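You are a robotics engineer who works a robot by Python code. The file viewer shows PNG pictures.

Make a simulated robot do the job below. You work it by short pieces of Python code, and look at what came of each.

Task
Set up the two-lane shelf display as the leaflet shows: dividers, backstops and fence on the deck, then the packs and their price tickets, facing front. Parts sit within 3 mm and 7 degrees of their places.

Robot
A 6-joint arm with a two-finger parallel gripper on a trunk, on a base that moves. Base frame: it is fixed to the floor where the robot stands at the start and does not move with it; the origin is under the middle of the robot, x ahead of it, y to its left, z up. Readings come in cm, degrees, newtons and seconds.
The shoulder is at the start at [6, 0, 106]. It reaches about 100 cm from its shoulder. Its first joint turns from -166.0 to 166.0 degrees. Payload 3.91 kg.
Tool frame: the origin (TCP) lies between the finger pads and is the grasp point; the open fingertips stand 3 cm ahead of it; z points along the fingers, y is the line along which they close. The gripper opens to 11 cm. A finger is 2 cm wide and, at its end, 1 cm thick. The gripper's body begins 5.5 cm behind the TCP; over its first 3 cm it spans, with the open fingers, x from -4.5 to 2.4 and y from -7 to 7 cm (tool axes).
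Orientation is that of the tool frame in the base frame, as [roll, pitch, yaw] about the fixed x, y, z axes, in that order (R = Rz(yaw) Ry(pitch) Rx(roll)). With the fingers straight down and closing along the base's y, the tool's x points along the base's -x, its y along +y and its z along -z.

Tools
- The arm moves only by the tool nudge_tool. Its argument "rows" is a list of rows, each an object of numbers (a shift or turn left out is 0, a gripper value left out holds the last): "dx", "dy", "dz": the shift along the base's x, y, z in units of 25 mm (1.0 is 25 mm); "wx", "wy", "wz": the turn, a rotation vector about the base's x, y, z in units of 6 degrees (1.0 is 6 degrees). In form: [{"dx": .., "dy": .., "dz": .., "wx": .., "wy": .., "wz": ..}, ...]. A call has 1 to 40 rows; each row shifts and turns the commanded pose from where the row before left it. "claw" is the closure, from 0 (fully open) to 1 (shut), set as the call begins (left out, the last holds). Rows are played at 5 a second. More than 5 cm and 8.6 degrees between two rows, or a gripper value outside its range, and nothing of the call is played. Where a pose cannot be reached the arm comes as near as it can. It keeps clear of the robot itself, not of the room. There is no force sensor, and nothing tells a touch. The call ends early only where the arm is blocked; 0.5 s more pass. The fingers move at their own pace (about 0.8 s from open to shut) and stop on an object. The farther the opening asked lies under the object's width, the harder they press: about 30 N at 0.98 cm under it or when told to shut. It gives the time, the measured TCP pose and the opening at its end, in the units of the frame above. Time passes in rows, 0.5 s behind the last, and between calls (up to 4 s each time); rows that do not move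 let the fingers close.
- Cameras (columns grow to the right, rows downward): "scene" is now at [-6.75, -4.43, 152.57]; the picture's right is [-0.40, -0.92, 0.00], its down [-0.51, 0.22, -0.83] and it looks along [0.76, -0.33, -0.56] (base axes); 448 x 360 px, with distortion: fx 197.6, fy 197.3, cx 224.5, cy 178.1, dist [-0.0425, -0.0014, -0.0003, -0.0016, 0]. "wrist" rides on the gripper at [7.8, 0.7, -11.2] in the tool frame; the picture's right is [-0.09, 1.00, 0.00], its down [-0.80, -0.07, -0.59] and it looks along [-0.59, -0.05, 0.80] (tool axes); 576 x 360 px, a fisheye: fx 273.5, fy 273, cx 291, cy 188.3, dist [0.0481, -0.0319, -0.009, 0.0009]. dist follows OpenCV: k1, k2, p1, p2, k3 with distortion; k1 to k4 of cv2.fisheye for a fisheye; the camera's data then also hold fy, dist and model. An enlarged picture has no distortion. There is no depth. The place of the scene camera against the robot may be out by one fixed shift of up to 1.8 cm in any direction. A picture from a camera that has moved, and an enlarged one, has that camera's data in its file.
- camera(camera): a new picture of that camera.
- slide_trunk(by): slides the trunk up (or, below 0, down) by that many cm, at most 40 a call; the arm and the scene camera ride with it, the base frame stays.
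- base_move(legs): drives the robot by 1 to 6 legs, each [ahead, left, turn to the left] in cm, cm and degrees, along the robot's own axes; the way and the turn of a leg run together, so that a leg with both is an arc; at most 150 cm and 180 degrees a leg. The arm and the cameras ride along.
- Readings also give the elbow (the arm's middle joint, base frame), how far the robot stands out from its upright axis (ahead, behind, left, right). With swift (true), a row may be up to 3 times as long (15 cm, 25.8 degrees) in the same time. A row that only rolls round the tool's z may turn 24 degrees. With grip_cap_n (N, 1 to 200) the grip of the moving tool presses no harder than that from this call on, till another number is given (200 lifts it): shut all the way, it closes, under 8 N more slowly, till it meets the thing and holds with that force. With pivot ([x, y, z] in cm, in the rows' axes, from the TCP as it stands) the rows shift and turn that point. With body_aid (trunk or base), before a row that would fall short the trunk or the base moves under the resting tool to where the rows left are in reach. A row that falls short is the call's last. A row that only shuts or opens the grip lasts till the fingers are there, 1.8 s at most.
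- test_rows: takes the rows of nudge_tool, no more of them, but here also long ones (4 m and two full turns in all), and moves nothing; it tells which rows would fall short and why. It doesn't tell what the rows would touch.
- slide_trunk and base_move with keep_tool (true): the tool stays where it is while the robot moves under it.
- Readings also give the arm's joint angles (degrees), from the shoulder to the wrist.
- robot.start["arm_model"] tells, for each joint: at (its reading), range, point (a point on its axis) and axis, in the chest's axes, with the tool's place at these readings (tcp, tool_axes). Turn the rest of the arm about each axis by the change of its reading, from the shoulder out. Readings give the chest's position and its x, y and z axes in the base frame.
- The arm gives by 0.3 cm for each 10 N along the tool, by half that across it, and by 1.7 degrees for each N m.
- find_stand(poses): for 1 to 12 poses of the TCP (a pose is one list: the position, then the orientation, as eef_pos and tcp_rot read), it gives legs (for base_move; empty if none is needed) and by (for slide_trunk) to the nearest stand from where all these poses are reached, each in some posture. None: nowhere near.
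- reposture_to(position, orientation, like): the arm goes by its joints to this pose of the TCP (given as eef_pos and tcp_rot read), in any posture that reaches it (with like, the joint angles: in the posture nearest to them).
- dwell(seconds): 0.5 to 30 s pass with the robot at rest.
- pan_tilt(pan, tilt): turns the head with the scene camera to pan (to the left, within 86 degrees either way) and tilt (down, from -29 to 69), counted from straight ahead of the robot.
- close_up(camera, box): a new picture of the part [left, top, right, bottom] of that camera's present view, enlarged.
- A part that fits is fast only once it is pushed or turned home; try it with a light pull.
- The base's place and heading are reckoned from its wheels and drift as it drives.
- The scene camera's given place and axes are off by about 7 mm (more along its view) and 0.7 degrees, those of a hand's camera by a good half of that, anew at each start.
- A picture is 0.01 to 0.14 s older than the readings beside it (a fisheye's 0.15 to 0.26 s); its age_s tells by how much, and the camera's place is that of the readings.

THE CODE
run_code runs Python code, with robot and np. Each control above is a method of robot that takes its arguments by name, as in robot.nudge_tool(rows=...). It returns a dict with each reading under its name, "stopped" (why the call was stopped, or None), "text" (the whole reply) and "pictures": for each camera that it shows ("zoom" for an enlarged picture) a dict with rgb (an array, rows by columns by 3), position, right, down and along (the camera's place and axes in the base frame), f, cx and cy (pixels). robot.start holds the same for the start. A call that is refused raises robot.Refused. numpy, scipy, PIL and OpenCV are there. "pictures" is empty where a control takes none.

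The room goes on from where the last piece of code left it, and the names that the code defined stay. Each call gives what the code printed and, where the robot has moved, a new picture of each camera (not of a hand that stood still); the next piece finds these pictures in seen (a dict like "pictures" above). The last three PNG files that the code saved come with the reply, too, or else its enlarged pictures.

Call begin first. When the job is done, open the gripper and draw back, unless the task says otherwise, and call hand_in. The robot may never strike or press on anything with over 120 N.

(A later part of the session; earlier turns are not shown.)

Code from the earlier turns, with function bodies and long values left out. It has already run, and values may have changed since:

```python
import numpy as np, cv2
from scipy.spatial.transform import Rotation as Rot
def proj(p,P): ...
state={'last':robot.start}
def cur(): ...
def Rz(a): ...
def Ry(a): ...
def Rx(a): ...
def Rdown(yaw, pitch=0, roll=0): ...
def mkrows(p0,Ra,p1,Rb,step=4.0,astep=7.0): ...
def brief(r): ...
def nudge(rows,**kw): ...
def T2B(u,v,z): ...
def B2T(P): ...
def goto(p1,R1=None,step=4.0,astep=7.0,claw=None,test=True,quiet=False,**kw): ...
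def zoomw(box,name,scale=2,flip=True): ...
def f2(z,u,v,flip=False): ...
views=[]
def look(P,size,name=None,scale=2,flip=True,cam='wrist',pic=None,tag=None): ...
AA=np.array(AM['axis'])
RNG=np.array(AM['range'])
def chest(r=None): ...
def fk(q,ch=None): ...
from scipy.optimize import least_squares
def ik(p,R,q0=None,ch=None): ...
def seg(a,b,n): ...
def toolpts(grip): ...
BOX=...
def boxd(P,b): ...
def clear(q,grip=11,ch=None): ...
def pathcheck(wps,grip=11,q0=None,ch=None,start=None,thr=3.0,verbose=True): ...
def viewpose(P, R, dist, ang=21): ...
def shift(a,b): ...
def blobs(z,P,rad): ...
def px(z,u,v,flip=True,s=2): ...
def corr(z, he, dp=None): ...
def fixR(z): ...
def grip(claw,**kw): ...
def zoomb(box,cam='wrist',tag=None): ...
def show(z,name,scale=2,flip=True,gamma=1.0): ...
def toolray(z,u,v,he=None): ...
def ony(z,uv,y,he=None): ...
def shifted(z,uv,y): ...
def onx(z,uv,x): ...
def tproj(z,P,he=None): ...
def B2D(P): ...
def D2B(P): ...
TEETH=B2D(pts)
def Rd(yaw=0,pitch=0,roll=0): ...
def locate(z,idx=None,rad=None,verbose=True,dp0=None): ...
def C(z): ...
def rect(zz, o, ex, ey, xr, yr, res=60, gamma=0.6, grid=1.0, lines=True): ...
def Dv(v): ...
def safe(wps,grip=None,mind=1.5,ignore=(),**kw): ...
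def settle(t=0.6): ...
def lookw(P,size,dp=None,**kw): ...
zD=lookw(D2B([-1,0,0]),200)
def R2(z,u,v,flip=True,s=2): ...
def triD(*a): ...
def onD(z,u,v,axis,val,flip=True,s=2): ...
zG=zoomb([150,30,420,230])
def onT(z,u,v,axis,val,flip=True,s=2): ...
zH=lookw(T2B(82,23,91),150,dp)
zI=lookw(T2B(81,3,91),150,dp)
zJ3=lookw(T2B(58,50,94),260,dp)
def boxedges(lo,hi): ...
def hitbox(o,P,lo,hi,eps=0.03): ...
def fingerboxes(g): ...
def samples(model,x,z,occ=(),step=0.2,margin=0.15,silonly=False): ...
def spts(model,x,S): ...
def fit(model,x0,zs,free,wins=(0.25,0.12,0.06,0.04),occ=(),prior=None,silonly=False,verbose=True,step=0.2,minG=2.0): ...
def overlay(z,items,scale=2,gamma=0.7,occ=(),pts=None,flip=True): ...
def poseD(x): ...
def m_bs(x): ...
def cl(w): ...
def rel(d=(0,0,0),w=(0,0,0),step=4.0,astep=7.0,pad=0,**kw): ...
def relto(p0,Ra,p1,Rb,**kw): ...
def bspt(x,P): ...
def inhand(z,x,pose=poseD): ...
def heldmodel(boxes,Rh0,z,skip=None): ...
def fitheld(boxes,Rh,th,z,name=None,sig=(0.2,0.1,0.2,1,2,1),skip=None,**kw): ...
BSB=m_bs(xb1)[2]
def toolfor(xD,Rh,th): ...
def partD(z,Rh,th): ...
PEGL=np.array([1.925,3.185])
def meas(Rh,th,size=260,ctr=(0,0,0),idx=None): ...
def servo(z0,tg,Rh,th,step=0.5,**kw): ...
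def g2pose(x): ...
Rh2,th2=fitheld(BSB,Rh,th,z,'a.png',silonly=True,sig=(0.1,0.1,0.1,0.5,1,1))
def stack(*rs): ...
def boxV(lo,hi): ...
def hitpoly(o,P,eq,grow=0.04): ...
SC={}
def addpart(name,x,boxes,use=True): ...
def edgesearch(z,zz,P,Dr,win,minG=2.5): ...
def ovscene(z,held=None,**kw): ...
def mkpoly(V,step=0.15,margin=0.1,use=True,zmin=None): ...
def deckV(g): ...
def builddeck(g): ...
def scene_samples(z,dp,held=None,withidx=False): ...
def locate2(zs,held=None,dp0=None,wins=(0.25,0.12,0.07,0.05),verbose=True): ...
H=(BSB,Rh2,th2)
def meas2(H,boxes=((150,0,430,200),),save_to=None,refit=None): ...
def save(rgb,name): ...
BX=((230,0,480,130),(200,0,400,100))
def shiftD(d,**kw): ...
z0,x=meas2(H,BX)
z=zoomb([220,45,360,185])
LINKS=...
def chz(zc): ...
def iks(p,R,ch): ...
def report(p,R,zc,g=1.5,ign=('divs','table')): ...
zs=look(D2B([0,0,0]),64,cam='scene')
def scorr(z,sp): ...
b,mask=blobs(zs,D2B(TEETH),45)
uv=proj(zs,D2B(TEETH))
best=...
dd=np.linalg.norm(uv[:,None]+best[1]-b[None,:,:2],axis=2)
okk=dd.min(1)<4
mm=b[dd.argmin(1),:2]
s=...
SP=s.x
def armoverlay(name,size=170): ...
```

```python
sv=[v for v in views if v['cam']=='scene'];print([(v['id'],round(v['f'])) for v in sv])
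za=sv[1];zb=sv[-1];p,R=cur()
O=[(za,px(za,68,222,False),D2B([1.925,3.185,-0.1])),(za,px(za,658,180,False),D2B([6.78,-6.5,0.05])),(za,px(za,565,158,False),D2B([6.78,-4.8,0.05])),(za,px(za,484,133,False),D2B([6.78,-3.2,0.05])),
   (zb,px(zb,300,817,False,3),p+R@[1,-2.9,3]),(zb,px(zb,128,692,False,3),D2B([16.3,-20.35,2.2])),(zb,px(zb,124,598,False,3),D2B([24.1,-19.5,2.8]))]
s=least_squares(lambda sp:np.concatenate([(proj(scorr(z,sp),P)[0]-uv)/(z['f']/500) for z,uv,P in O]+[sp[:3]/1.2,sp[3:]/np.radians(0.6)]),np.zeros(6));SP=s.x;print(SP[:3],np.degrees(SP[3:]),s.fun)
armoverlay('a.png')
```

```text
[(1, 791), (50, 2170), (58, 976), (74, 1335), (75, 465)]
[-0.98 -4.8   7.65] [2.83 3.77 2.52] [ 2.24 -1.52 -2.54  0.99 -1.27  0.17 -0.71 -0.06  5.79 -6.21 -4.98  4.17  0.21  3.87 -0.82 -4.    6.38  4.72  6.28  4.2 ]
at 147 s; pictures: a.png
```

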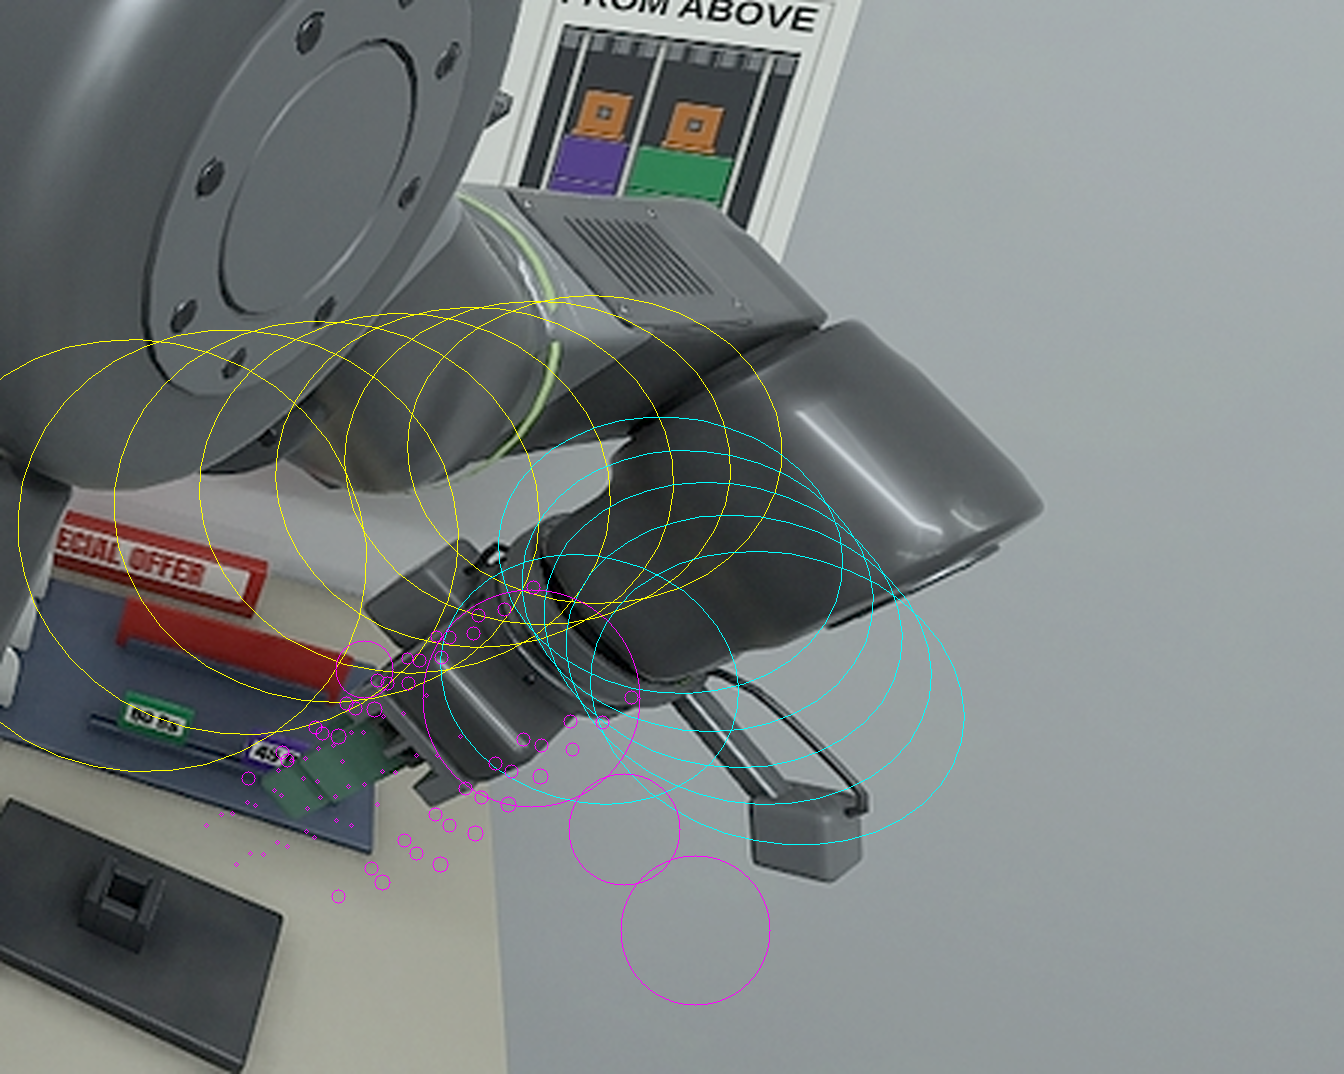

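```python
O[4]=(zb,px(zb,300,817,False,3),p+R@[1,2.8,3])
for z,uv,P in O: print(uv,proj(z,P)[0])
s=least_squares(lambda sp:np.concatenate([(proj(scorr(z,sp),P)[0]-uv)/(z['f']/500) for z,uv,P in O]+[sp[:3]/1.2,sp[3:]/np.radians(0.6)]),np.zeros(6));SP=s.x;print(SP[:3],np.degrees(SP[3:]),s.fun)
armoverlay('a.png')
```

```text
(33.75, 110.75) [ 75.79 137.05]
(328.75, 89.75) [365.37 120.38]
(282.25, 78.75) [320.95 106.63]
(241.75, 66.25) [279.7   93.86]
(99.66666666666667, 272.0) [109.13 279.63]
(42.333333333333336, 230.33333333333334) [ 50.34 237.01]
(41.0, 199.0) [ 50.55 205.77]
[-0.09 -0.6  -0.67] [-0.02  0.47 -0.7 ] [ 0.58 -0.09 -0.54  0.45 -0.05 -0.1  -0.23 -0.09 -0.17 -0.28 -0.57 -0.    1.2   0.28 -0.07 -0.5  -0.55 -0.03  0.79 -1.17]
at 147 s; pictures: a.png
```

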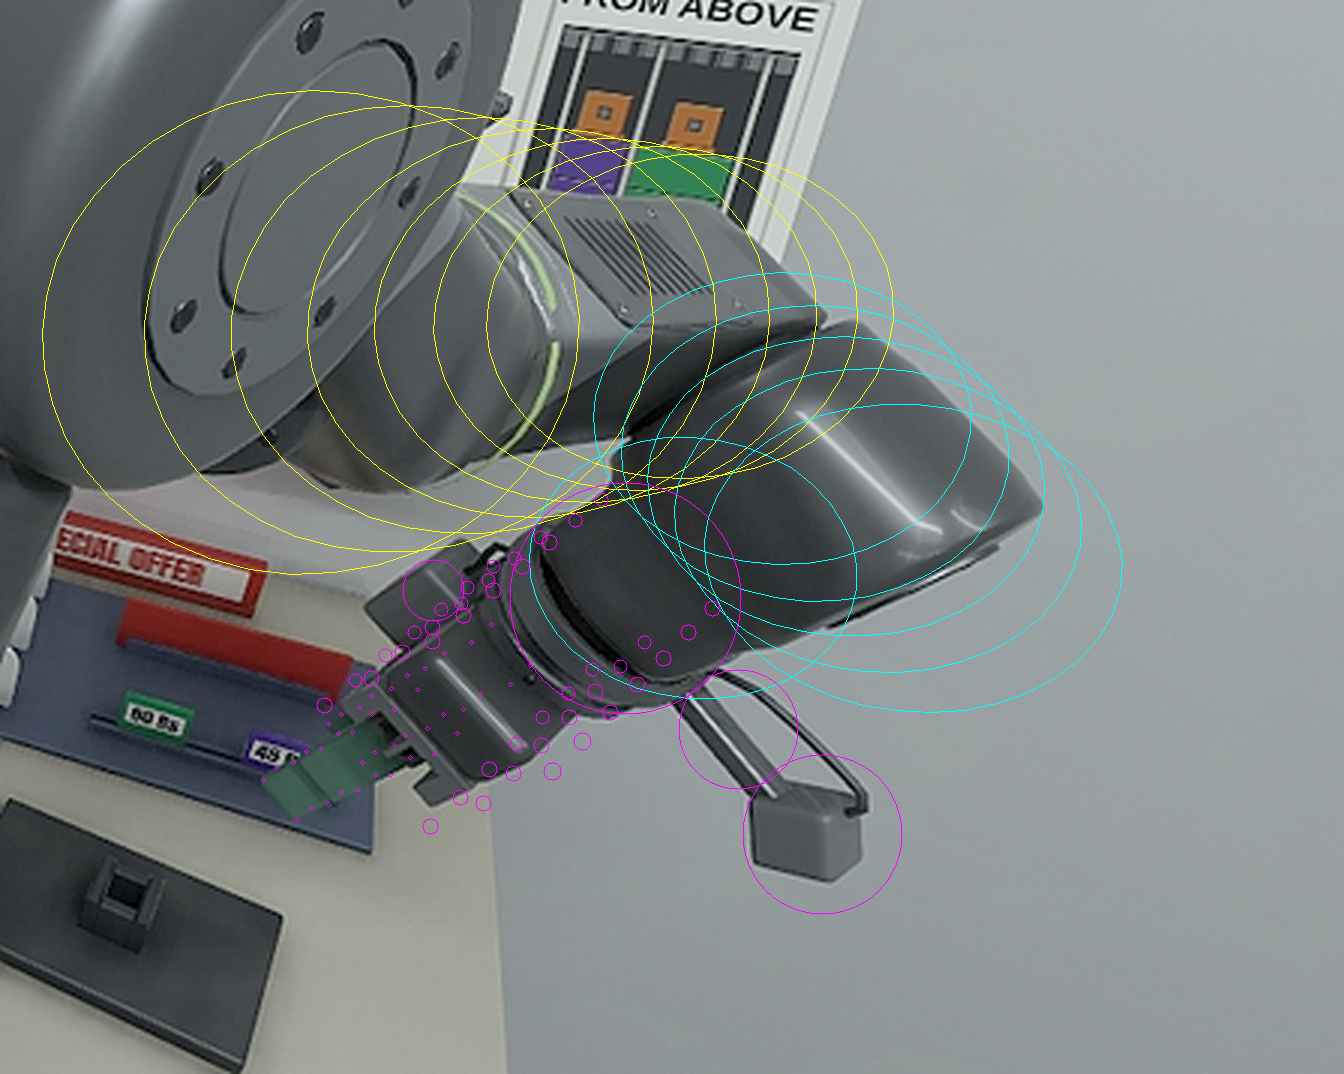

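```python
LINKS=[(i,c,(4.2 if i==4 else 4.3 if i==5 else rr)) for i,c,rr in LINKS]
_tp=toolpts
def toolpts(grip): return _tp(grip)+[([-3.3,0,-7.8],1.8),([-3.3,0,-9.6],1.8)]
def rep1(p,R,zc,q0,g=1.5,ign=('divs','table')):
    q,e=ik(p,R,q0,chz(zc));c=clear(q,g,chz(zc));print('     z',zc,np.round(q).astype(int),round(e,2),{k:v for k,v in c.items() if v[0]<4 and k not in ign})
for a in (16.2,27.0):
  for pit in (40,45,50):
    R=Rd(-92,-pit);p=D2B([a,-7.4,2.6+1.5])-2*R[:,2];print('pick',a,pit)
    for zc in (86,90,94): rep1(p,R,zc,[58,55,0,30,40,100,88])
for pit in (45,50):
    for b in (5.6,-5.6):
        R=Rd(0,-pit);p=D2B([0,b,2.6+1.8])-2*R[:,2];print('place',b,pit)
        for zc in (100,106,112): rep1(p,R,zc,[37,53,0,70,6,96,8],ign=('bsL','bsR'))
```

```text
pick 16.2 40
     z 86 [60 45  0 44 39 98 82] 0.0 {'shelf': (-1.0, 'L4')}
     z 90 [60 47  0 48 39 94 78] 0.0 {'shelf': (-1.0, 'L4')}
     z 94 [60 49  0 51 39 90 75] 0.0 {'shelf': (-0.9, 'L4')}
pick 16.2 45
     z 86 [62 46  0 44 44 99 81] 0.0 {'shelf': (-0.1, 'L4')}
     z 90 [62 48  0 48 44 96 77] 0.0 {'shelf': (-0.0, 'L4')}
     z 94 [62 50  0 50 44 92 74] 0.0 {'shelf': (-0.2, 'L4')}
pick 16.2 50
     z 86 [ 63  47   0  44  49 101  80] 0.0 {'shelf': (1.0, 'L4')}
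     z 90 [63 49  0 47 48 97 76] 0.0 {'shelf': (1.1, 'L4')}
     z 94 [63 51  0 50 48 94 72] 0.0 {'shelf': (0.7, 'L4')}
pick 27.0 40
     z 86 [ 58  63   0  10  42 109  94] 0.0 {'shelf': (-1.0, 'L4'), 'wall': (3.1, 'T[2.6, 6.5, -5.5]'), 'offer': (3.5, 'T[-1.0, 2.0, -1.0]')}
     z 90 [ 58  63   0  16  41 104  90] 0.0 {'shelf': (-1.0, 'L4'), 'wall': (3.1, 'T[2.6, 6.5, -5.5]'), 'offer': (3.5, 'T[-1.0, 2.0, -1.0]')}
     z 94 [ 58  64   0  20  40 100  86] 0.0 {'shelf': (-1.0, 'L4'), 'wall': (3.1, 'T[2.6, 6.5, -5.5]'), 'offer': (3.5, 'T[-1.0, 2.0, -1.0]')}
pick 27.0 45
     z 86 [ 60  64   0  10  47 109  94] 0.0 {'shelf': (-0.1, 'L4'), 'wall': (3.1, 'T[2.6, 6.5, -5.5]'), 'offer': (3.2, 'T[-1.0, 2.0, -1.0]')}
     z 90 [ 59  64   0  16  46 105  90] 0.0 {'shelf': (-0.1, 'L4'), 'wall': (3.1, 'T[2.6, 6.5, -5.5]'), 'offer': (3.2, 'T[-1.0, 2.0, -1.0]')}
     z 94 [ 59  65   0  20  45 101  86] 0.0 {'shelf': (-0.1, 'L4'), 'wall': (3.1, 'T[2.6, 6.5, -5.5]'), 'offer': (3.2, 'T[-1.0, 2.0, -1.0]')}
pick 27.0 50
     z 86 [ 61  65   0  10  52 109  94] 0.0 {'shelf': (0.9, 'L4'), 'wall': (3.1, 'T[2.6, 6.5, -5.5]'), 'offer': (3.0, 'T[-1.0, 2.0, -1.0]'), 'fence': (3.6, 'T[-3.3, 0.0, -7.8]')}
     z 90 [ 61  65   0  16  51 105  89] 0.0 {'shelf': (0.9, 'L4'), 'wall': (3.1, 'T[2.6, 6.5, -5.5]'), 'offer': (3.0, 'T[-1.0, 2.0, -1.0]'), 'fence': (3.6, 'T[-3.3, 0.0, -7.8]')}
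     z 94 [ 61  66   0  19  50 102  85] 0.0 {'shelf': (0.9, 'L4'), 'wall': (3.1, 'T[2.6, 6.5, -5.5]'), 'offer': (3.0, 'T[-1.0, 2.0, -1.0]'), 'fence': (3.6, 'T[-3.3, 0.0, -7.8]')}
place 5.6 45
     z 100 [ 33  51   0  64  10 109  13] 0.0 {'shelf': (3.3, 'L4'), 'g1': (2.8, 'T[1.0, 2.2, -3.0]'), 'deck': (2.8, 'T[-1.0, 1.8, 3.0]')}
     z 106 [ 33  56   0  65  10 103  12] 0.0 {'shelf': (2.9, 'L4'), 'g1': (2.8, 'T[1.0, 2.2, -3.0]'), 'deck': (2.8, 'T[-1.0, 1.8, 3.0]')}
     z 112 [33 62  0 66 10 97 11] 0.0 {'shelf': (2.5, 'L4'), 'g1': (2.8, 'T[1.0, 2.2, -3.0]'), 'deck': (2.8, 'T[-1.0, 1.8, 3.0]')}
place -5.6 45
     z 100 [ 43  51   0  66   2 108   3] 0.0 {'shelf': (3.3, 'L4'), 'deck': (2.8, 'T[-1.0, 1.8, 3.0]')}
     z 106 [ 43  56   0  67   2 102   3] 0.0 {'shelf': (2.8, 'L4'), 'deck': (2.8, 'T[-1.0, 1.8, 3.0]')}
     z 112 [43 61  0 68  2 96  2] 0.0 {'shelf': (2.4, 'L4'), 'deck': (2.8, 'T[-1.0, 1.8, 3.0]')}
place 5.6 50
     z 100 [ 33  54   0  61  11 114  13] 0.0 {'shelf': (3.7, 'L4'), 'g1': (2.8, 'T[1.0, 2.2, -3.0]'), 'red': (3.8, 'L5'), 'prongR': (3.4, 'L5'), 'deck': (2.8, 'T[-1.0, 1.8, 3.0]')}
     z 106 [ 33  59   0  62  11 108  12] 0.0 {'shelf': (3.3, 'L4'), 'g1': (2.8, 'T[1.0, 2.2, -3.0]'), 'red': (3.8, 'L5'), 'prongR': (3.5, 'L5'), 'deck': (2.8, 'T[-1.0, 1.8, 3.0]')}
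     z 112 [ 33  64   0  62  10 102  11] 0.0 {'shelf': (2.9, 'L4'), 'g1': (2.8, 'T[1.0, 2.2, -3.0]'), 'red': (3.8, 'L5'), 'prongR': (3.5, 'L5'), 'deck': (2.8, 'T[-1.0, 1.8, 3.0]')}
place -5.6 50
     z 100 [ 44  53   0  63   2 113   3] 0.0 {'deck': (2.8, 'T[-1.0, 1.8, 3.0]')}
     z 106 [ 44  58   0  65   2 107   3] 0.0 {'shelf': (3.6, 'L4'), 'deck': (2.8, 'T[-1.0, 1.8, 3.0]')}
     z 112 [ 44  64   0  65   2 101   2] 0.0 {'shelf': (2.8, 'L4'), 'deck': (2.8, 'T[-1.0, 1.8, 3.0]')}
at 147 s; pictures: none, as the robot has not moved
```

```python
# plate: origin at the middle of the bottom edge, x along its length
def m_plate(x,rc=1.7):
    L,T,Hh=x[6:9];R,t=poseD(x)
    return R,t,[([-L/2,-T/2,0],[L/2,T/2,Hh])],(lambda P,bi,ei:((np.abs(P[:,0])>L/2-rc)&(P[:,2]>Hh-rc)))
def m_rack(rc,hid=1.15,free=1.0):
    def m(x):
        R,t,b,sk=m_plate(x,rc);L=x[6]
        return R,t,b,(lambda P,bi,ei:sk(P,bi,ei)|((np.abs(P[:,0])<L/2-free)&(P[:,2]<hid)))
    return m
for z in (zH,zI): z.pop('dp',None)
print(onD(zH,270,865,2,-1.18),onD(zH,1035,827,2,-1.18),onD(zH,600,684,0,16.4),onD(zH,600,672,0,16.7))
md=m_rack(1.8,1.15,1.2)
xd1=fit(md,[16.6,-7.0,-1.2,87.8,0,0,14.5,0.38,5.0],[zG,zH],[0,1,2,3,6,8],silonly=True,wins=(0.35,0.2,0.1,0.05))
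xd2=fit(md,np.r_[xd1[:3]+[5.4,-0.22,0],xd1[3:]],[zG,zH],[0,1,2,3],silonly=True,occ=[m_plate(xd1)[:3]],prior=[(2,xd1[2],0.05),(3,xd1[3],0.2)])
xd3=fit(md,np.r_[xd2[:3]+[5.4,-0.22,0],xd2[3:]],[zG,zH],[0,1,2,3],silonly=True,occ=[m_plate(xd1)[:3],m_plate(xd2)[:3]],prior=[(2,xd1[2],0.05),(3,xd1[3],0.2)])
save(overlay(zH,[(md,xd1),(md,xd2),(md,xd3)]),'a.png')
for a in (16.6,22,27.4):
  for pit in (42,47):
    R=Rd(88,-pit);p=D2B([a,-10.2,2.6+1.5])-2*R[:,2];print('pick',a,pit)
    for zc in (90,94,98): rep1(p,R,zc,[35,65,0,30,-39,95,-77])
```

```text
[16.67  0.22 -1.18] [ 16.1  -14.24  -1.18] [16.4  -7.02  3.58] [16.7  -6.96  3.53]
fit n 166 med mm 0.091 x [16.621, -6.97, -1.244, 87.833, 0.0, 0.0, 14.433, 0.38, 4.678] sd [0.01, 0.01, 0.02, 0.08, 0.02, 0.02]
fit n 148 med mm 0.11 x [22.042, -7.185, -1.235, 87.915, 0.0, 0.0, 14.433, 0.38, 4.678] sd [0.02, 0.01, 0.01, 0.12]
fit n 139 med mm 0.121 x [27.409, -7.44, -1.198, 87.918, 0.0, 0.0, 14.433, 0.38, 4.678] sd [0.02, 0.01, 0.01, 0.17]
pick 16.6 42
     z 90 [ 35  47   0  62 -41  85 -68] 0.0 {'shelf': (2.0, 'L5'), 'prongR': (3.1, 'L5')}
     z 94 [ 35  49   0  65 -41  81 -64] 0.0 {'shelf': (2.0, 'L5'), 'prongR': (3.1, 'L5')}
     z 98 [ 35  51   0  67 -42  77 -61] 0.0 {'shelf': (2.1, 'L5'), 'prongR': (3.1, 'L5')}
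pick 16.6 47
     z 90 [ 34  48   0  63 -45  86 -65] 0.0 {'shelf': (3.3, 'L5'), 'red': (2.8, 'L4'), 'prongR': (1.8, 'L5')}
     z 94 [ 34  50   0  66 -46  82 -62] 0.0 {'shelf': (3.3, 'L5'), 'red': (2.9, 'L5'), 'prongR': (1.8, 'L5')}
     z 98 [ 34  53   0  68 -46  79 -58] 0.0 {'shelf': (3.4, 'L5'), 'red': (2.9, 'L5'), 'prongR': (1.8, 'L5')}
pick 22 42
     z 90 [ 36  54   0  48 -41  89 -73] 0.0 {'shelf': (2.0, 'L5'), 'red': (2.8, 'L4'), 'prongR': (2.0, 'L4')}
     z 94 [ 36  56   0  51 -41  85 -70] 0.0 {'shelf': (2.0, 'L5'), 'red': (2.9, 'L4'), 'prongR': (2.0, 'L4')}
     z 98 [ 36  58   0  54 -41  82 -66] 0.0 {'shelf': (2.0, 'L5'), 'red': (3.0, 'L4'), 'prongR': (2.1, 'L4')}
pick 22 47
     z 90 [ 35  55   0  49 -45  90 -71] 0.0 {'shelf': (3.2, 'L5'), 'red': (1.1, 'L4'), 'prongR': (1.0, 'L5')}
     z 94 [ 35  57   0  52 -46  86 -67] 0.0 {'shelf': (3.2, 'L5'), 'red': (1.2, 'L4'), 'prongR': (1.0, 'L5')}
     z 98 [ 35  59   0  54 -46  83 -64] 0.0 {'shelf': (3.3, 'L5'), 'red': (1.3, 'L4'), 'prongR': (1.0, 'L5')}
pick 27.4 42
     z 90 [ 37  64   0  29 -41  96 -80] 0.0 {'shelf': (1.9, 'L5'), 'wall': (2.5, 'T[-2.6, -6.5, -11.0]'), 'red': (3.0, 'L4'), 'prongR': (1.8, 'L4'), 'offer': (1.6, 'T[1.0, -1.8, 3.0]')}
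     z 94 [ 37  65   0  33 -41  92 -76] 0.0 {'shelf': (1.9, 'L5'), 'wall': (2.5, 'T[-2.6, -6.5, -11.0]'), 'red': (3.4, 'L4'), 'prongR': (2.2, 'L4'), 'offer': (1.6, 'T[1.0, -1.8, 3.0]')}
     z 98 [ 37  67   0  36 -41  88 -73] 0.0 {'shelf': (2.0, 'L5'), 'wall': (2.5, 'T[-2.6, -6.5, -11.0]'), 'red': (3.7, 'L4'), 'prongR': (2.5, 'L4'), 'offer': (1.6, 'T[1.0, -1.8, 3.0]')}
pick 27.4 47
     z 90 [ 36  65   0  30 -46  96 -78] 0.0 {'shelf': (3.1, 'L5'), 'wall': (2.5, 'T[-2.6, -6.5, -11.0]'), 'g1': (3.6, 'L3'), 'red': (1.4, 'L4'), 'prongR': (1.0, 'L4'), 'offer': (1.7, 'T[1.0, -1.8, 3.0]')}
     z 94 [ 36  66   0  34 -46  92 -74] 0.0 {'shelf': (3.2, 'L5'), 'wall': (2.5, 'T[-2.6, -6.5, -11.0]'), 'red': (1.7, 'L4'), 'prongR': (1.4, 'L4'), 'offer': (1.7, 'T[1.0, -1.8, 3.0]')}
     z 98 [ 36  68   0  37 -46  89 -71] 0.0 {'shelf': (3.2, 'L5'), 'wall': (2.5, 'T[-2.6, -6.5, -11.0]'), 'red': (2.1, 'L4'), 'prongR': (1.7, 'L4'), 'offer': (1.7, 'T[1.0, -1.8, 3.0]')}
at 147 s; pictures: a.png
```

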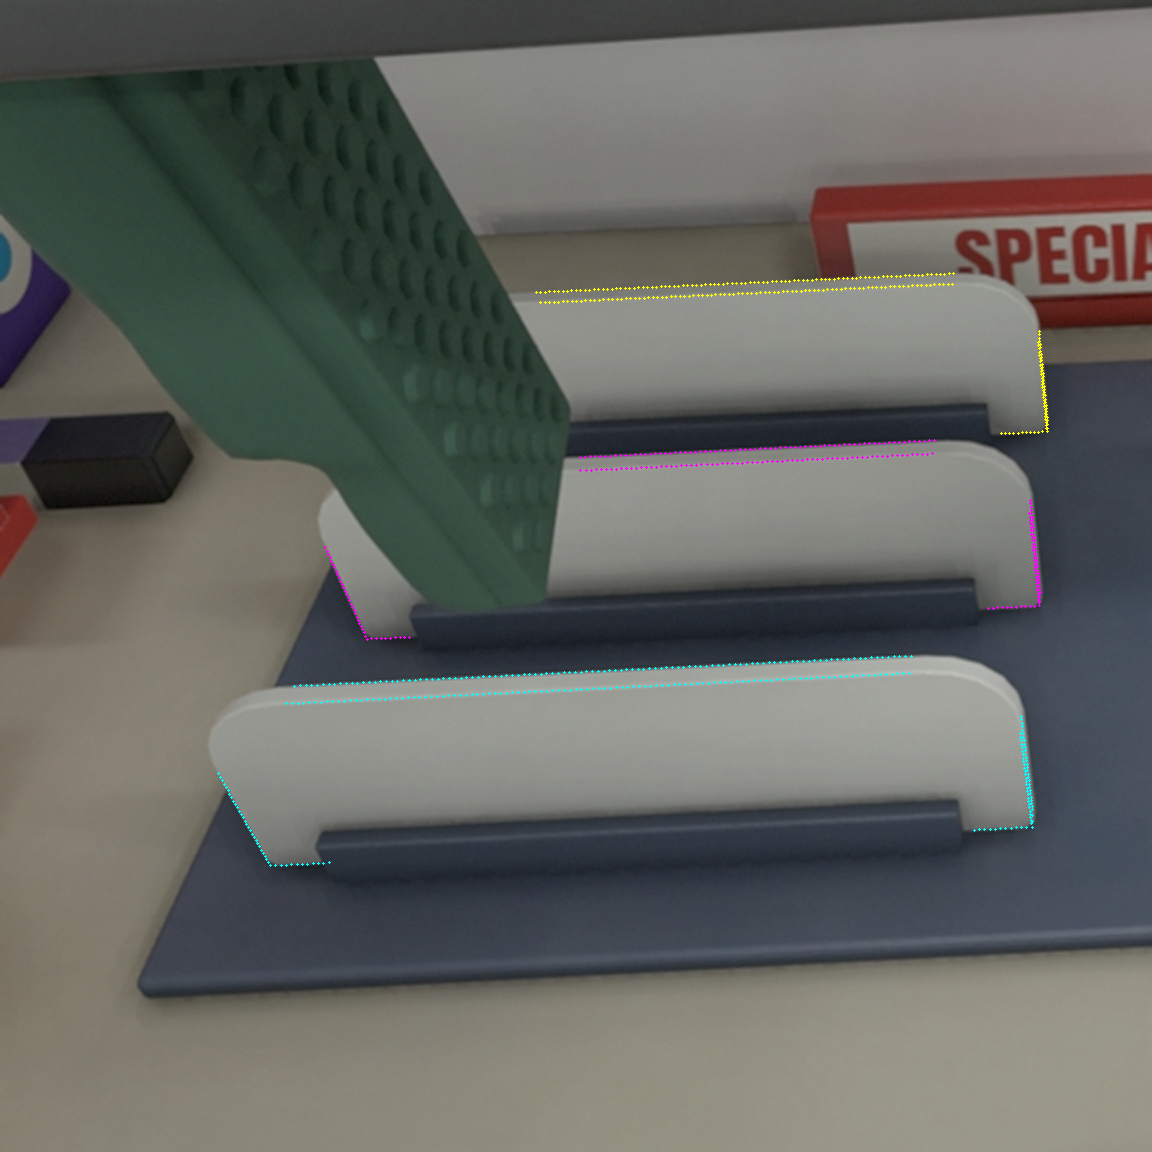

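```python
def chs(du,dv,zc):
    cp,cR=chest();return np.array([cp[0],cp[1],zc])+T2B(du,dv,0),np.eye(3)
def rep2(p,Rr,ch,q0,g=1.5,keys=('shelf','red','prongR','g1','bsL','p2')):
    q,e=ik(p,Rr,q0,ch);c=clear(q,g,ch);return q,e,{k:c[k][0] for k in keys if k in c}
for dv in (0,-12,-22):
  for pit in (42,46):
    for zc in (96,):
      for a in (16.8,22.3,27.7):
        R=Rd(88,-pit);b=-11.8-(a-16.8)*0.04
        q,e,lo=rep2(D2B([a,b,2.1])-2*R[:,2],R,chs(2,dv,zc),[35,65,0,30,-39,95,-77]);q2,e2,hi=rep2(D2B([a,b,3.7])-2*R[:,2],R,chs(2,dv,zc),q)
        print(dv,pit,zc,a,np.round(q).astype(int),round(e+e2,2),'shelf',hi['shelf'],'red',lo['red'],'prong',lo['prongR'])
```

```text
0 42 96 16.8 [ 37  49   0  72 -43  75 -60] 0.0 shelf 2.5 red 2.9 prong 2.8
0 42 96 22.3 [ 38  56   0  59 -42  79 -66] 0.0 shelf 2.4 red 1.0 prong -0.5
0 42 96 27.7 [ 38  64   0  43 -41  84 -72] 0.0 shelf 2.4 red 2.0 prong 0.3
0 46 96 16.8 [ 36  50   0  73 -46  76 -58] 0.0 shelf 3.5 red 2.2 prong 1.8
0 46 96 22.3 [ 37  57   0  59 -46  80 -63] 0.0 shelf 3.4 red -0.3 prong -1.2
0 46 96 27.7 [ 38  64   0  44 -45  85 -70] 0.0 shelf 3.3 red 0.8 prong -0.7
-12 42 96 16.8 [ 25  52   0  66 -38  84 -55] 0.0 shelf 2.6 red 3.4 prong 2.8
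-12 42 96 22.3 [ 27  59   0  52 -39  88 -61] 0.0 shelf 2.5 red 1.1 prong -0.4
-12 42 96 27.7 [ 29  67   0  35 -39  94 -67] 0.0 shelf 2.4 red 1.8 prong -0.0
-12 46 96 16.8 [ 25  53   0  66 -41  85 -54] 0.0 shelf 3.6 red 2.5 prong 1.8
-12 46 96 22.3 [ 27  60   0  52 -42  89 -59] 0.0 shelf 3.5 red -0.2 prong -1.1
-12 46 96 27.7 [ 28  68   0  35 -43  95 -67] 0.0 shelf 3.4 red 0.5 prong -1.2
-22 42 96 16.8 [ 17  57   0  56 -35  92 -52] 0.0 shelf 2.6 red 3.6 prong 2.8
-22 42 96 22.3 [ 20  64   0  41 -36  97 -59] 0.0 shelf 2.5 red 1.2 prong -0.3
-22 42 96 27.7 [ 22  75   0  19 -38 104 -67] 0.0 shelf 2.4 red 1.3 prong -0.6
-22 46 96 16.8 [ 17  58   0  55 -38  94 -51] 0.0 shelf 3.6 red 2.5 prong 1.8
-22 46 96 22.3 [ 19  66   0  40 -39  99 -58] 0.0 shelf 3.5 red -0.1 prong -1.1
-22 46 96 27.7 [ 21  76   0  18 -42 106 -67] 0.0 shelf 3.4 red -0.1 prong -1.9
at 147 s; pictures: none, as the robot has not moved
```

```python
ALL=lambda c,th=4,ign=('divs','table'):{k:v[0] for k,v in c.items() if v[0]<th and k not in ign}
for du,dv in ((2,-15),(2,-22),(4,-28)):
  for pit in (44,):
    for zc in (96,102):
      print('base',du,dv,'trunk',zc)
      for a in (16.6,27.4):
        R=Rd(-92,-pit);b=-2.4-(a-16.8)*0.04;ch=chs(du,dv,zc)
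        q,e=ik(D2B([a,b,2.1])-2*R[:,2],R,[50,60,0,40,-142,-100,-105],ch);c=clear(q,1.5,ch);q2,e2=ik(D2B([a,b,3.7])-2*R[:,2],R,q,ch);c2=clear(q2,1.5,ch)
        print('   pick',a,np.round(q).astype(int),round(e+e2,2),ALL(c),ALL(c2))
      for b in (5.6,0.8,-5.6):
        R=Rd(0,-pit);q,e=ik(D2B([-4.9,b,2.3])-2*R[:,2],R,[20,50,0,60,-160,-100,-150],ch)
        print('   place',b,np.round(q).astype(int),round(e,2),ALL(clear(q,1.5,ch)))
```

```text
base 2 -15 trunk 96
   pick 16.6 [  51   48    0   75 -132  -68 -117] 0.0 {} {'shelf': 2.9}
   pick 27.4 [  51   62    0   47 -135  -78 -106] 0.0 {'wall': 2.8, 'offer': 2.9} {'shelf': 2.8, 'wall': 2.8}
   place 5.6 [  30   47    0   72 -168 -104 -165] 0.0 {'g1': -0.4, 'deck': 0.7, 'bsR': 0.8, 'bsL': 0.8}
   place 0.8 [  34   45    0   75 -171 -103 -169] 0.0 {'g1': 2.9, 'deck': 0.7, 'bsR': 0.8, 'bsL': 0.8}
   place -5.6 [  41   43    0   78 -176 -103 -175] 0.0 {'deck': 0.7, 'bsR': 0.8, 'bsL': 1.0}
base 2 -15 trunk 102
   pick 16.6 [  51   53    0   78 -129  -64 -122] 0.0 {} {'shelf': 3.0}
   pick 27.4 [  51   66    0   50 -134  -73 -110] 0.0 {'wall': 2.8, 'offer': 2.9} {'shelf': 2.8, 'wall': 2.8}
   place 5.6 [  30   52    0   74 -168  -97 -166] 0.0 {'g1': -0.4, 'deck': 0.7, 'bsR': 0.8, 'bsL': 0.8}
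   place 0.8 [  34   50    0   77 -172  -96 -170] 0.0 {'g1': 2.9, 'deck': 0.7, 'bsR': 0.8, 'bsL': 0.8}
   place -5.6 [  41   48    0   80 -176  -96 -176] 0.0 {'deck': 0.7, 'bsR': 0.8, 'bsL': 1.0}
base 2 -22 trunk 96
   pick 16.6 [  44   49    0   74 -130  -64 -112] 0.0 {} {'shelf': 2.9}
   pick 27.4 [  45   63    0   46 -134  -74 -101] 0.0 {'wall': 2.8, 'offer': 2.9} {'shelf': 2.8, 'wall': 2.8}
   place 5.6 [  23   51    0   65 -163 -105 -158] 0.0 {'g1': -0.4, 'deck': 0.7, 'bsR': 0.8, 'bsL': 0.8}
   place 0.8 [  28   48    0   70 -167 -104 -163] 0.0 {'g1': 2.9, 'deck': 0.7, 'bsR': 0.8, 'bsL': 0.8}
   place -5.6 [  34   45    0   74 -171 -104 -169] 0.0 {'deck': 0.7, 'bsR': 0.8, 'bsL': 1.0}
base 2 -22 trunk 102
   pick 16.6 [  44   54    0   77 -127  -59 -118] 0.0 {} {'shelf': 2.9}
   pick 27.4 [  45   66    0   49 -132  -70 -106] 0.0 {'wall': 2.8, 'offer': 2.9} {'shelf': 2.8, 'wall': 2.8}
   place 5.6 [  23   55    0   67 -164  -99 -160] 0.0 {'g1': -0.4, 'deck': 0.7, 'bsR': 0.8, 'bsL': 0.8}
   place 0.8 [  28   53    0   72 -167  -97 -164] 0.0 {'g1': 2.9, 'deck': 0.7, 'bsR': 0.8, 'bsL': 0.8}
   place -5.6 [  34   51    0   76 -171  -97 -170] 0.0 {'deck': 0.7, 'bsR': 0.8, 'bsL': 1.0}
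base 4 -28 trunk 96
   pick 16.6 [  38   48    0   77 -127  -59 -109] 0.0 {} {'shelf': 2.8}
   pick 27.4 [  40   61    0   50 -133  -70  -99] 0.0 {'wall': 2.8, 'offer': 2.9} {'shelf': 2.8, 'wall': 2.8}
   place 5.6 [  17   53    0   62 -159 -105 -153] 0.0 {'g1': -0.4, 'deck': 0.7, 'bsR': 0.8, 'bsL': 0.8}
   place 0.8 [  21   50    0   68 -162 -103 -157] 0.0 {'g1': 2.9, 'deck': 0.7, 'bsR': 0.8, 'bsL': 0.8}
   place -5.6 [  27   46    0   74 -166 -102 -163] 0.0 {'deck': 0.7, 'bsR': 0.8, 'bsL': 1.0}
base 4 -28 trunk 102
   pick 16.6 [  38   53    0   79 -123  -55 -116] 0.0 {} {'shelf': 2.9}
   pick 27.4 [  40   65    0   52 -131  -65 -104] 0.0 {'wall': 2.8, 'offer': 2.9} {'shelf': 2.8, 'wall': 2.8}
   place 5.6 [  17   57    0   64 -160  -98 -155] 0.0 {'g1': -0.4, 'deck': 0.7, 'bsR': 0.8, 'bsL': 0.8}
   place 0.8 [  21   54    0   70 -163  -97 -159] 0.0 {'g1': 2.9, 'deck': 0.7, 'bsR': 0.8, 'bsL': 0.8}
   place -5.6 [  27   51    0   76 -167  -95 -165] 0.0 {'deck': 0.7, 'bsR': 0.8, 'bsL': 1.0}
at 147 s; pictures: none, as the robot has not moved
```

```python
p,R=cur();z=look(p-6*R[:,2],56,cam='scene');zz=scorr(z,SP)
print(R.T@(p-6*R[:,2]-zz['position']))
ims=[rect(zz,p+R[:,1]*y,-R[:,2],-R[:,0],(-4,13),(-5,7),res=48,gamma=0.6) for y in (1.6,6.1)]
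save(np.hstack(ims),'a.png');show(z,'b.png',2,False,0.6)
```

```text
[  6.55 -49.54  39.2 ]
at 147 s; pictures: a.png, b.png
```

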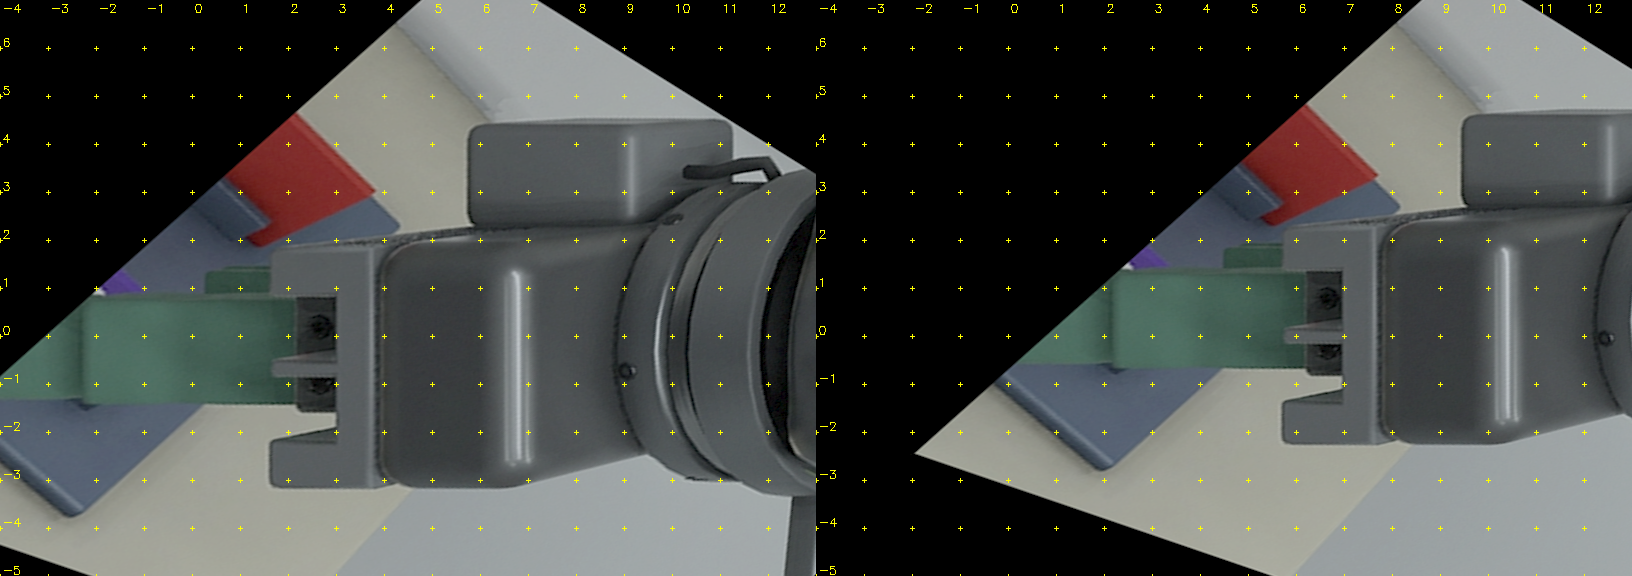

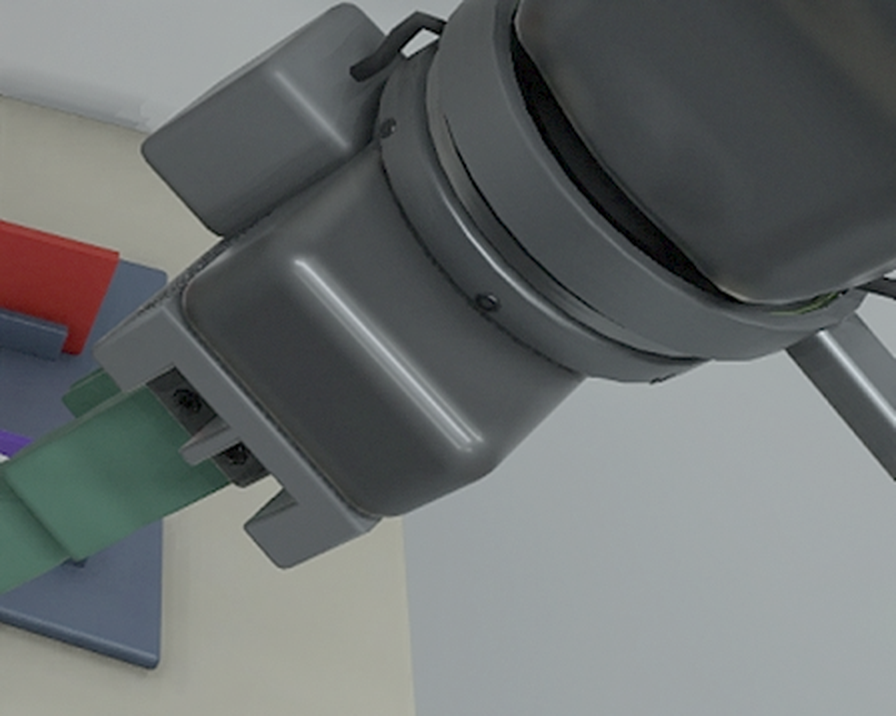

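```python
toolpts_old=toolpts
def toolpts(grip):
    pts=[]
    for x in (-2.35,2.35):
        for y in np.linspace(-6.2,6.2,7):
            for z in (-5.6,-8,-10.8): pts.append(([x,y,z],0.1))
    pts+=[([0,0,-13],3.8),([8.8,.7,-12.3],2.3),([5,.7,-13.5],1.6)]
    pts+=[([-4.45,y,z],0.1) for y in (-1.4,1.4) for z in (-5.8,-9.4)]
    for s in (-1,1):
        for x in (-1,1):
            for z,t in ((3,1.0),(1.5,1.0),(0,1.35),(-1.5,1.35),(-3,1.35),(-4.5,1.4),(-5.6,1.5)):
                pts+=[([x,s*grip/2,z],0),([x,s*(grip/2+t),z],0)]
    return pts
r=grip(cl(8.0))
r=safe([(D2B([-2,-5,17]),Rd(20,8)),(D2B([-4,15,17]),Rd(-5,8))]);settle()
zK0=zoomb([90,0,290,200]);dp=locate2(zK0)
zK=lookw(D2B([0,13.5,4]),150,dp);zK2=lookw(D2B([-2,27,3]),200,dp)
# pack: origin in the middle of its underside, +x toward its back, y across
def m_pack(x):
    Dp,Wp,Hp=x[6:9];R,t=poseD(x);return R,t,[([-Dp/2,-Wp/2,0],[Dp/2,Wp/2,Hp])],None
xg1=fit(m_pack,[0.25,13.55,-2.05,-9,0,0,2.95,5.5,10.1],[zK,zJ3,zD],[0,1,2,3,6,7,8],silonly=True,wins=(0.4,0.2,0.1,0.05))
xg2=fit(m_pack,np.r_[2.6,30.0,-2.05,14,0,0,xg1[6:]],[zK2,zJ3],[0,1,2,3],silonly=True,wins=(0.4,0.2,0.1,0.05))
xp1=fit(m_pack,[-5.9,24.35,-2.05,-99,0,0,2.9,3.95,8.5],[zK2,zJ3],[0,1,2,3,6,7,8],silonly=True,wins=(0.4,0.2,0.1,0.05))
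save(overlay(zK,[(m_pack,xg1)]),'a.png');save(overlay(zK2,[(m_pack,xg2),(m_pack,xp1)]),'b.png')
```

```text
q end [12.5  21.4   0.   96.36 -6.17 56.21 42.24] {}
t 150.7 pos [55.94, -27.03, 106.91] rot [-179.8, 7.8, 153.8] grip 8.0 J [42.9, 19.5, 0.0, 97.3, 2.4, 55.7, -17.9] stopped None
t 152.5 pos [68.94, -11.66, 106.98] rot [180.0, 8.0, 128.5] grip 8.0 J [12.7, 21.1, 0.0, 96.8, -6.0, 55.9, 41.9] stopped None
locate2 n 338 med mm 0.138 dp [ 0.    0.12 -0.1 ] [-0.05  0.03  0.18]
fit n 462 med mm 0.129 x [0.363, 13.661, -2.143, -9.002, 0.0, 0.0, 2.895, 5.63, 9.926] sd [0.0, 0.0, 0.01, 0.11, 0.01, 0.01, 0.02]
fit n 346 med mm 0.263 x [2.609, 30.115, -2.026, 11.664, 0.0, 0.0, 2.895, 5.63, 9.926] sd [0.0, 0.01, 0.01, 0.09]
fit n 268 med mm 0.027 x [-5.89, 24.616, -2.006, -98.551, 0.0, 0.0, 2.86, 4.021, 8.428] sd [0.0, 0.01, 0.03, 0.17, 0.01, 0.01, 0.03]
at 153 s; pictures: scene, wrist, a.png, b.png
```

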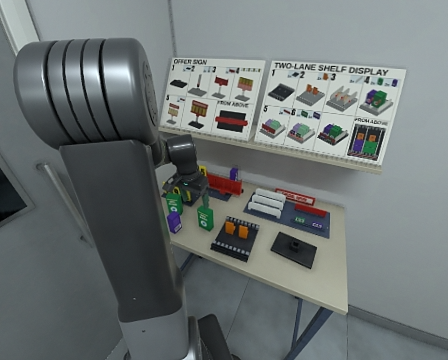

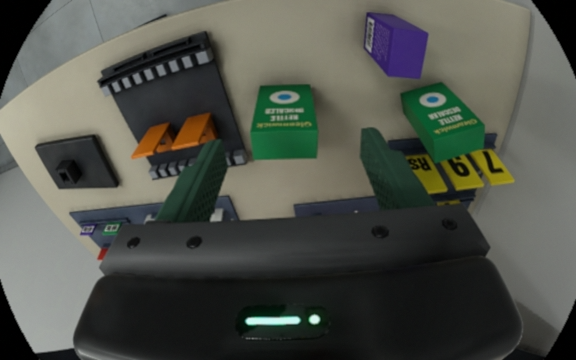

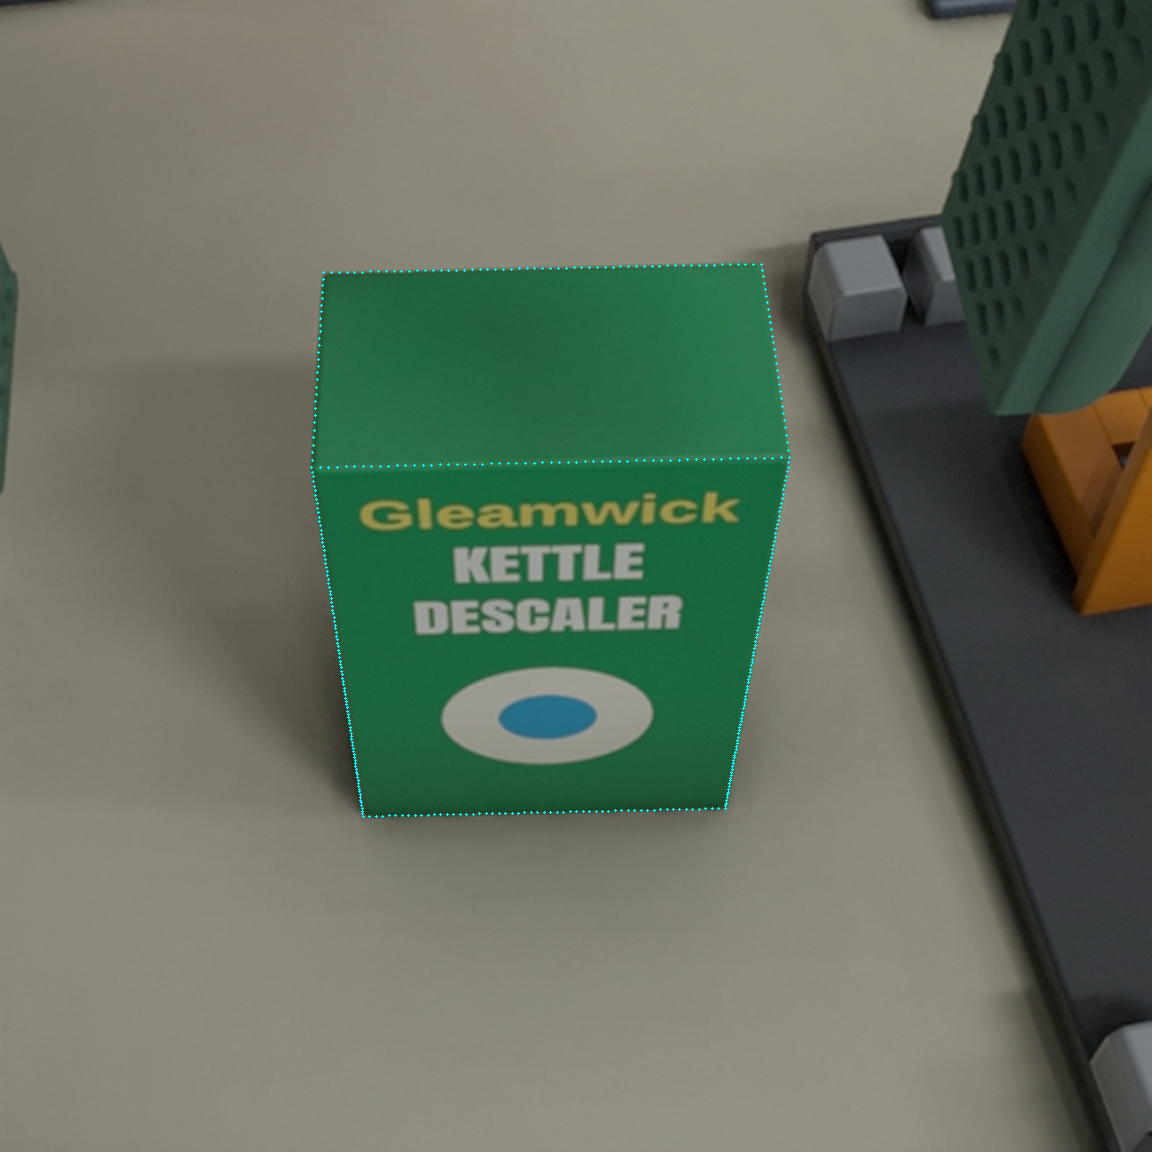

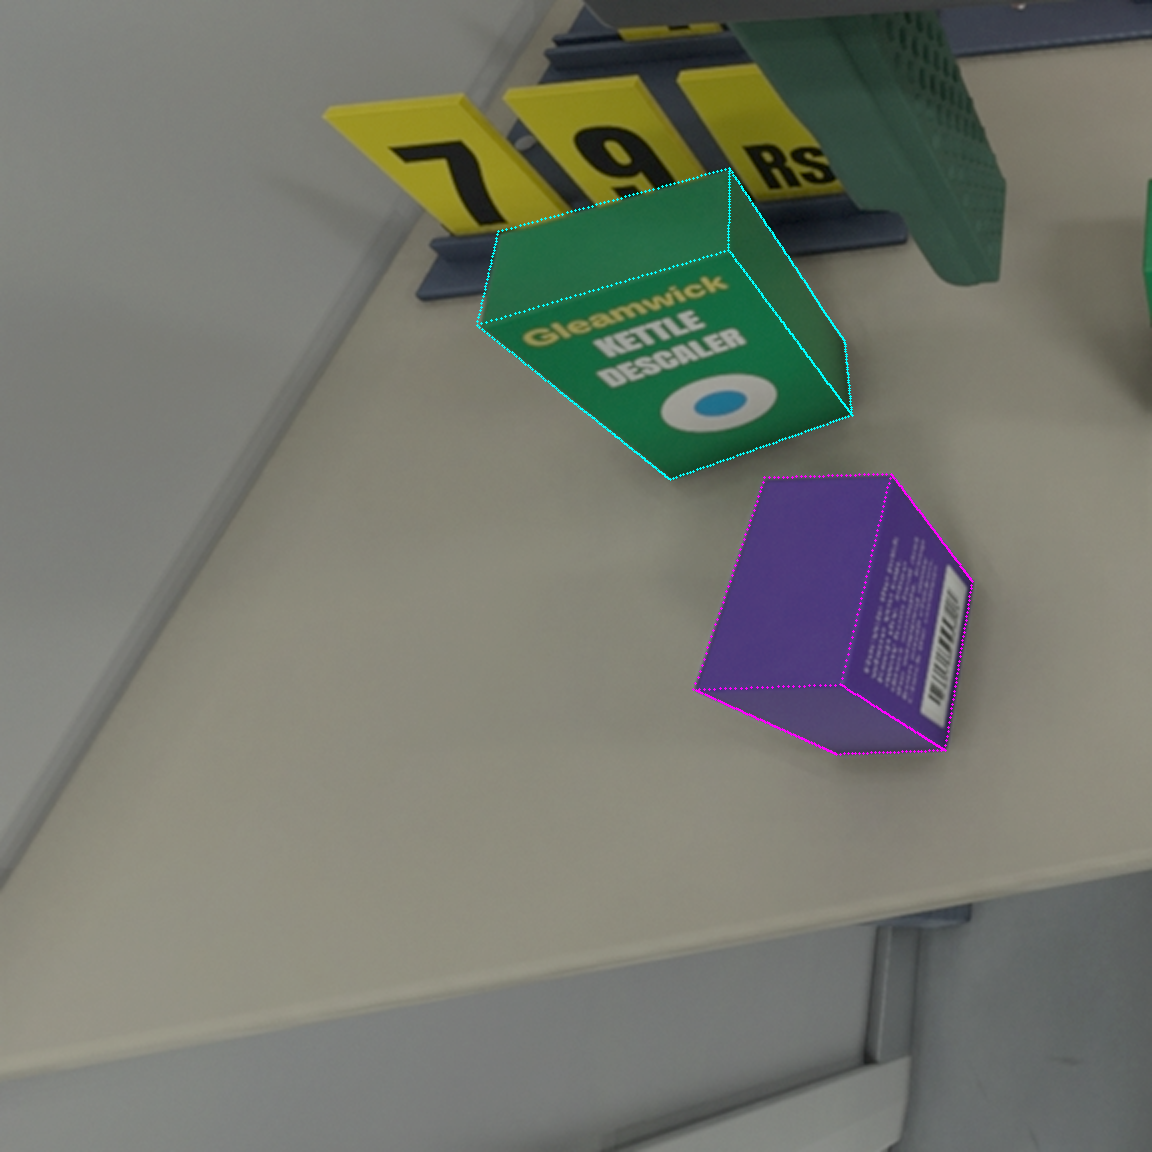

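```python
def packpt(x,P): R,t=poseD(x);return R@np.array(P,float)+t
def packgrasp(x,over=2.2,pitch=0):
    GR=Rd(x[3],pitch);return packpt(x,[0,0,x[8]-over])-3*GR[:,2],GR
r=grip(cl(7.2));Gp,GR=packgrasp(xg1)
r=safe([(Gp+[0,0,4],GR)],ignore=('g1',));settle()
z=lookw(packpt(xg1,[0,0,6]),160);x=fit(m_pack,xg1,[z],[0,1,2,3],silonly=True,prior=[(2,-2.1,0.15)],wins=(0.35,0.2,0.1,0.05))
Gp,GR=packgrasp(x);relto(C(z)['tcp'],C(z)['R'],Gp,GR,step=1.2);settle()
z=lookw(packpt(x,[0,0,6]),170);x=fit(m_pack,x,[z],[0,1,2,3],silonly=True,prior=[(2,-2.1,0.15)],wins=(0.35,0.2,0.1,0.05))
Rh,th=inhand(z,x);print('top centre in tool',Rh@[0,0,x[8]]+th,Rh[:,1]);save(overlay(z,[(m_pack,x)]),'a.png')
```

```text
q end [19.29 31.45  0.   88.35 -0.01 60.2  36.29] {'g1': (1.4, 'T[1.0, -3.6, 3.0]')}
t 155.4 pos [71.14, -15.8, 102.67] rot [179.9, 0.0, 124.8] grip 7.18 J [19.5, 31.3, 0.0, 88.3, 0.2, 60.2, 35.8] stopped None
fit n 179 med mm 0.037 x [0.535, 13.712, -2.108, -8.786, 0.0, 0.0, 2.895, 5.63, 9.926] sd [0.01, 0.0, 0.02, 0.22]
  move D [-0.14 -0.   -3.98] turn D [-0.17  0.23 -0.04]
fit n 179 med mm 0.068 x [0.554, 13.627, -2.112, -8.77, 0.0, 0.0, 2.895, 5.63, 9.926] sd [0.01, 0.0, 0.01, 0.2]
top centre in tool [0.06 0.01 0.81] [-0.  1.  0.]
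at 158 s; pictures: scene, wrist, a.png
```

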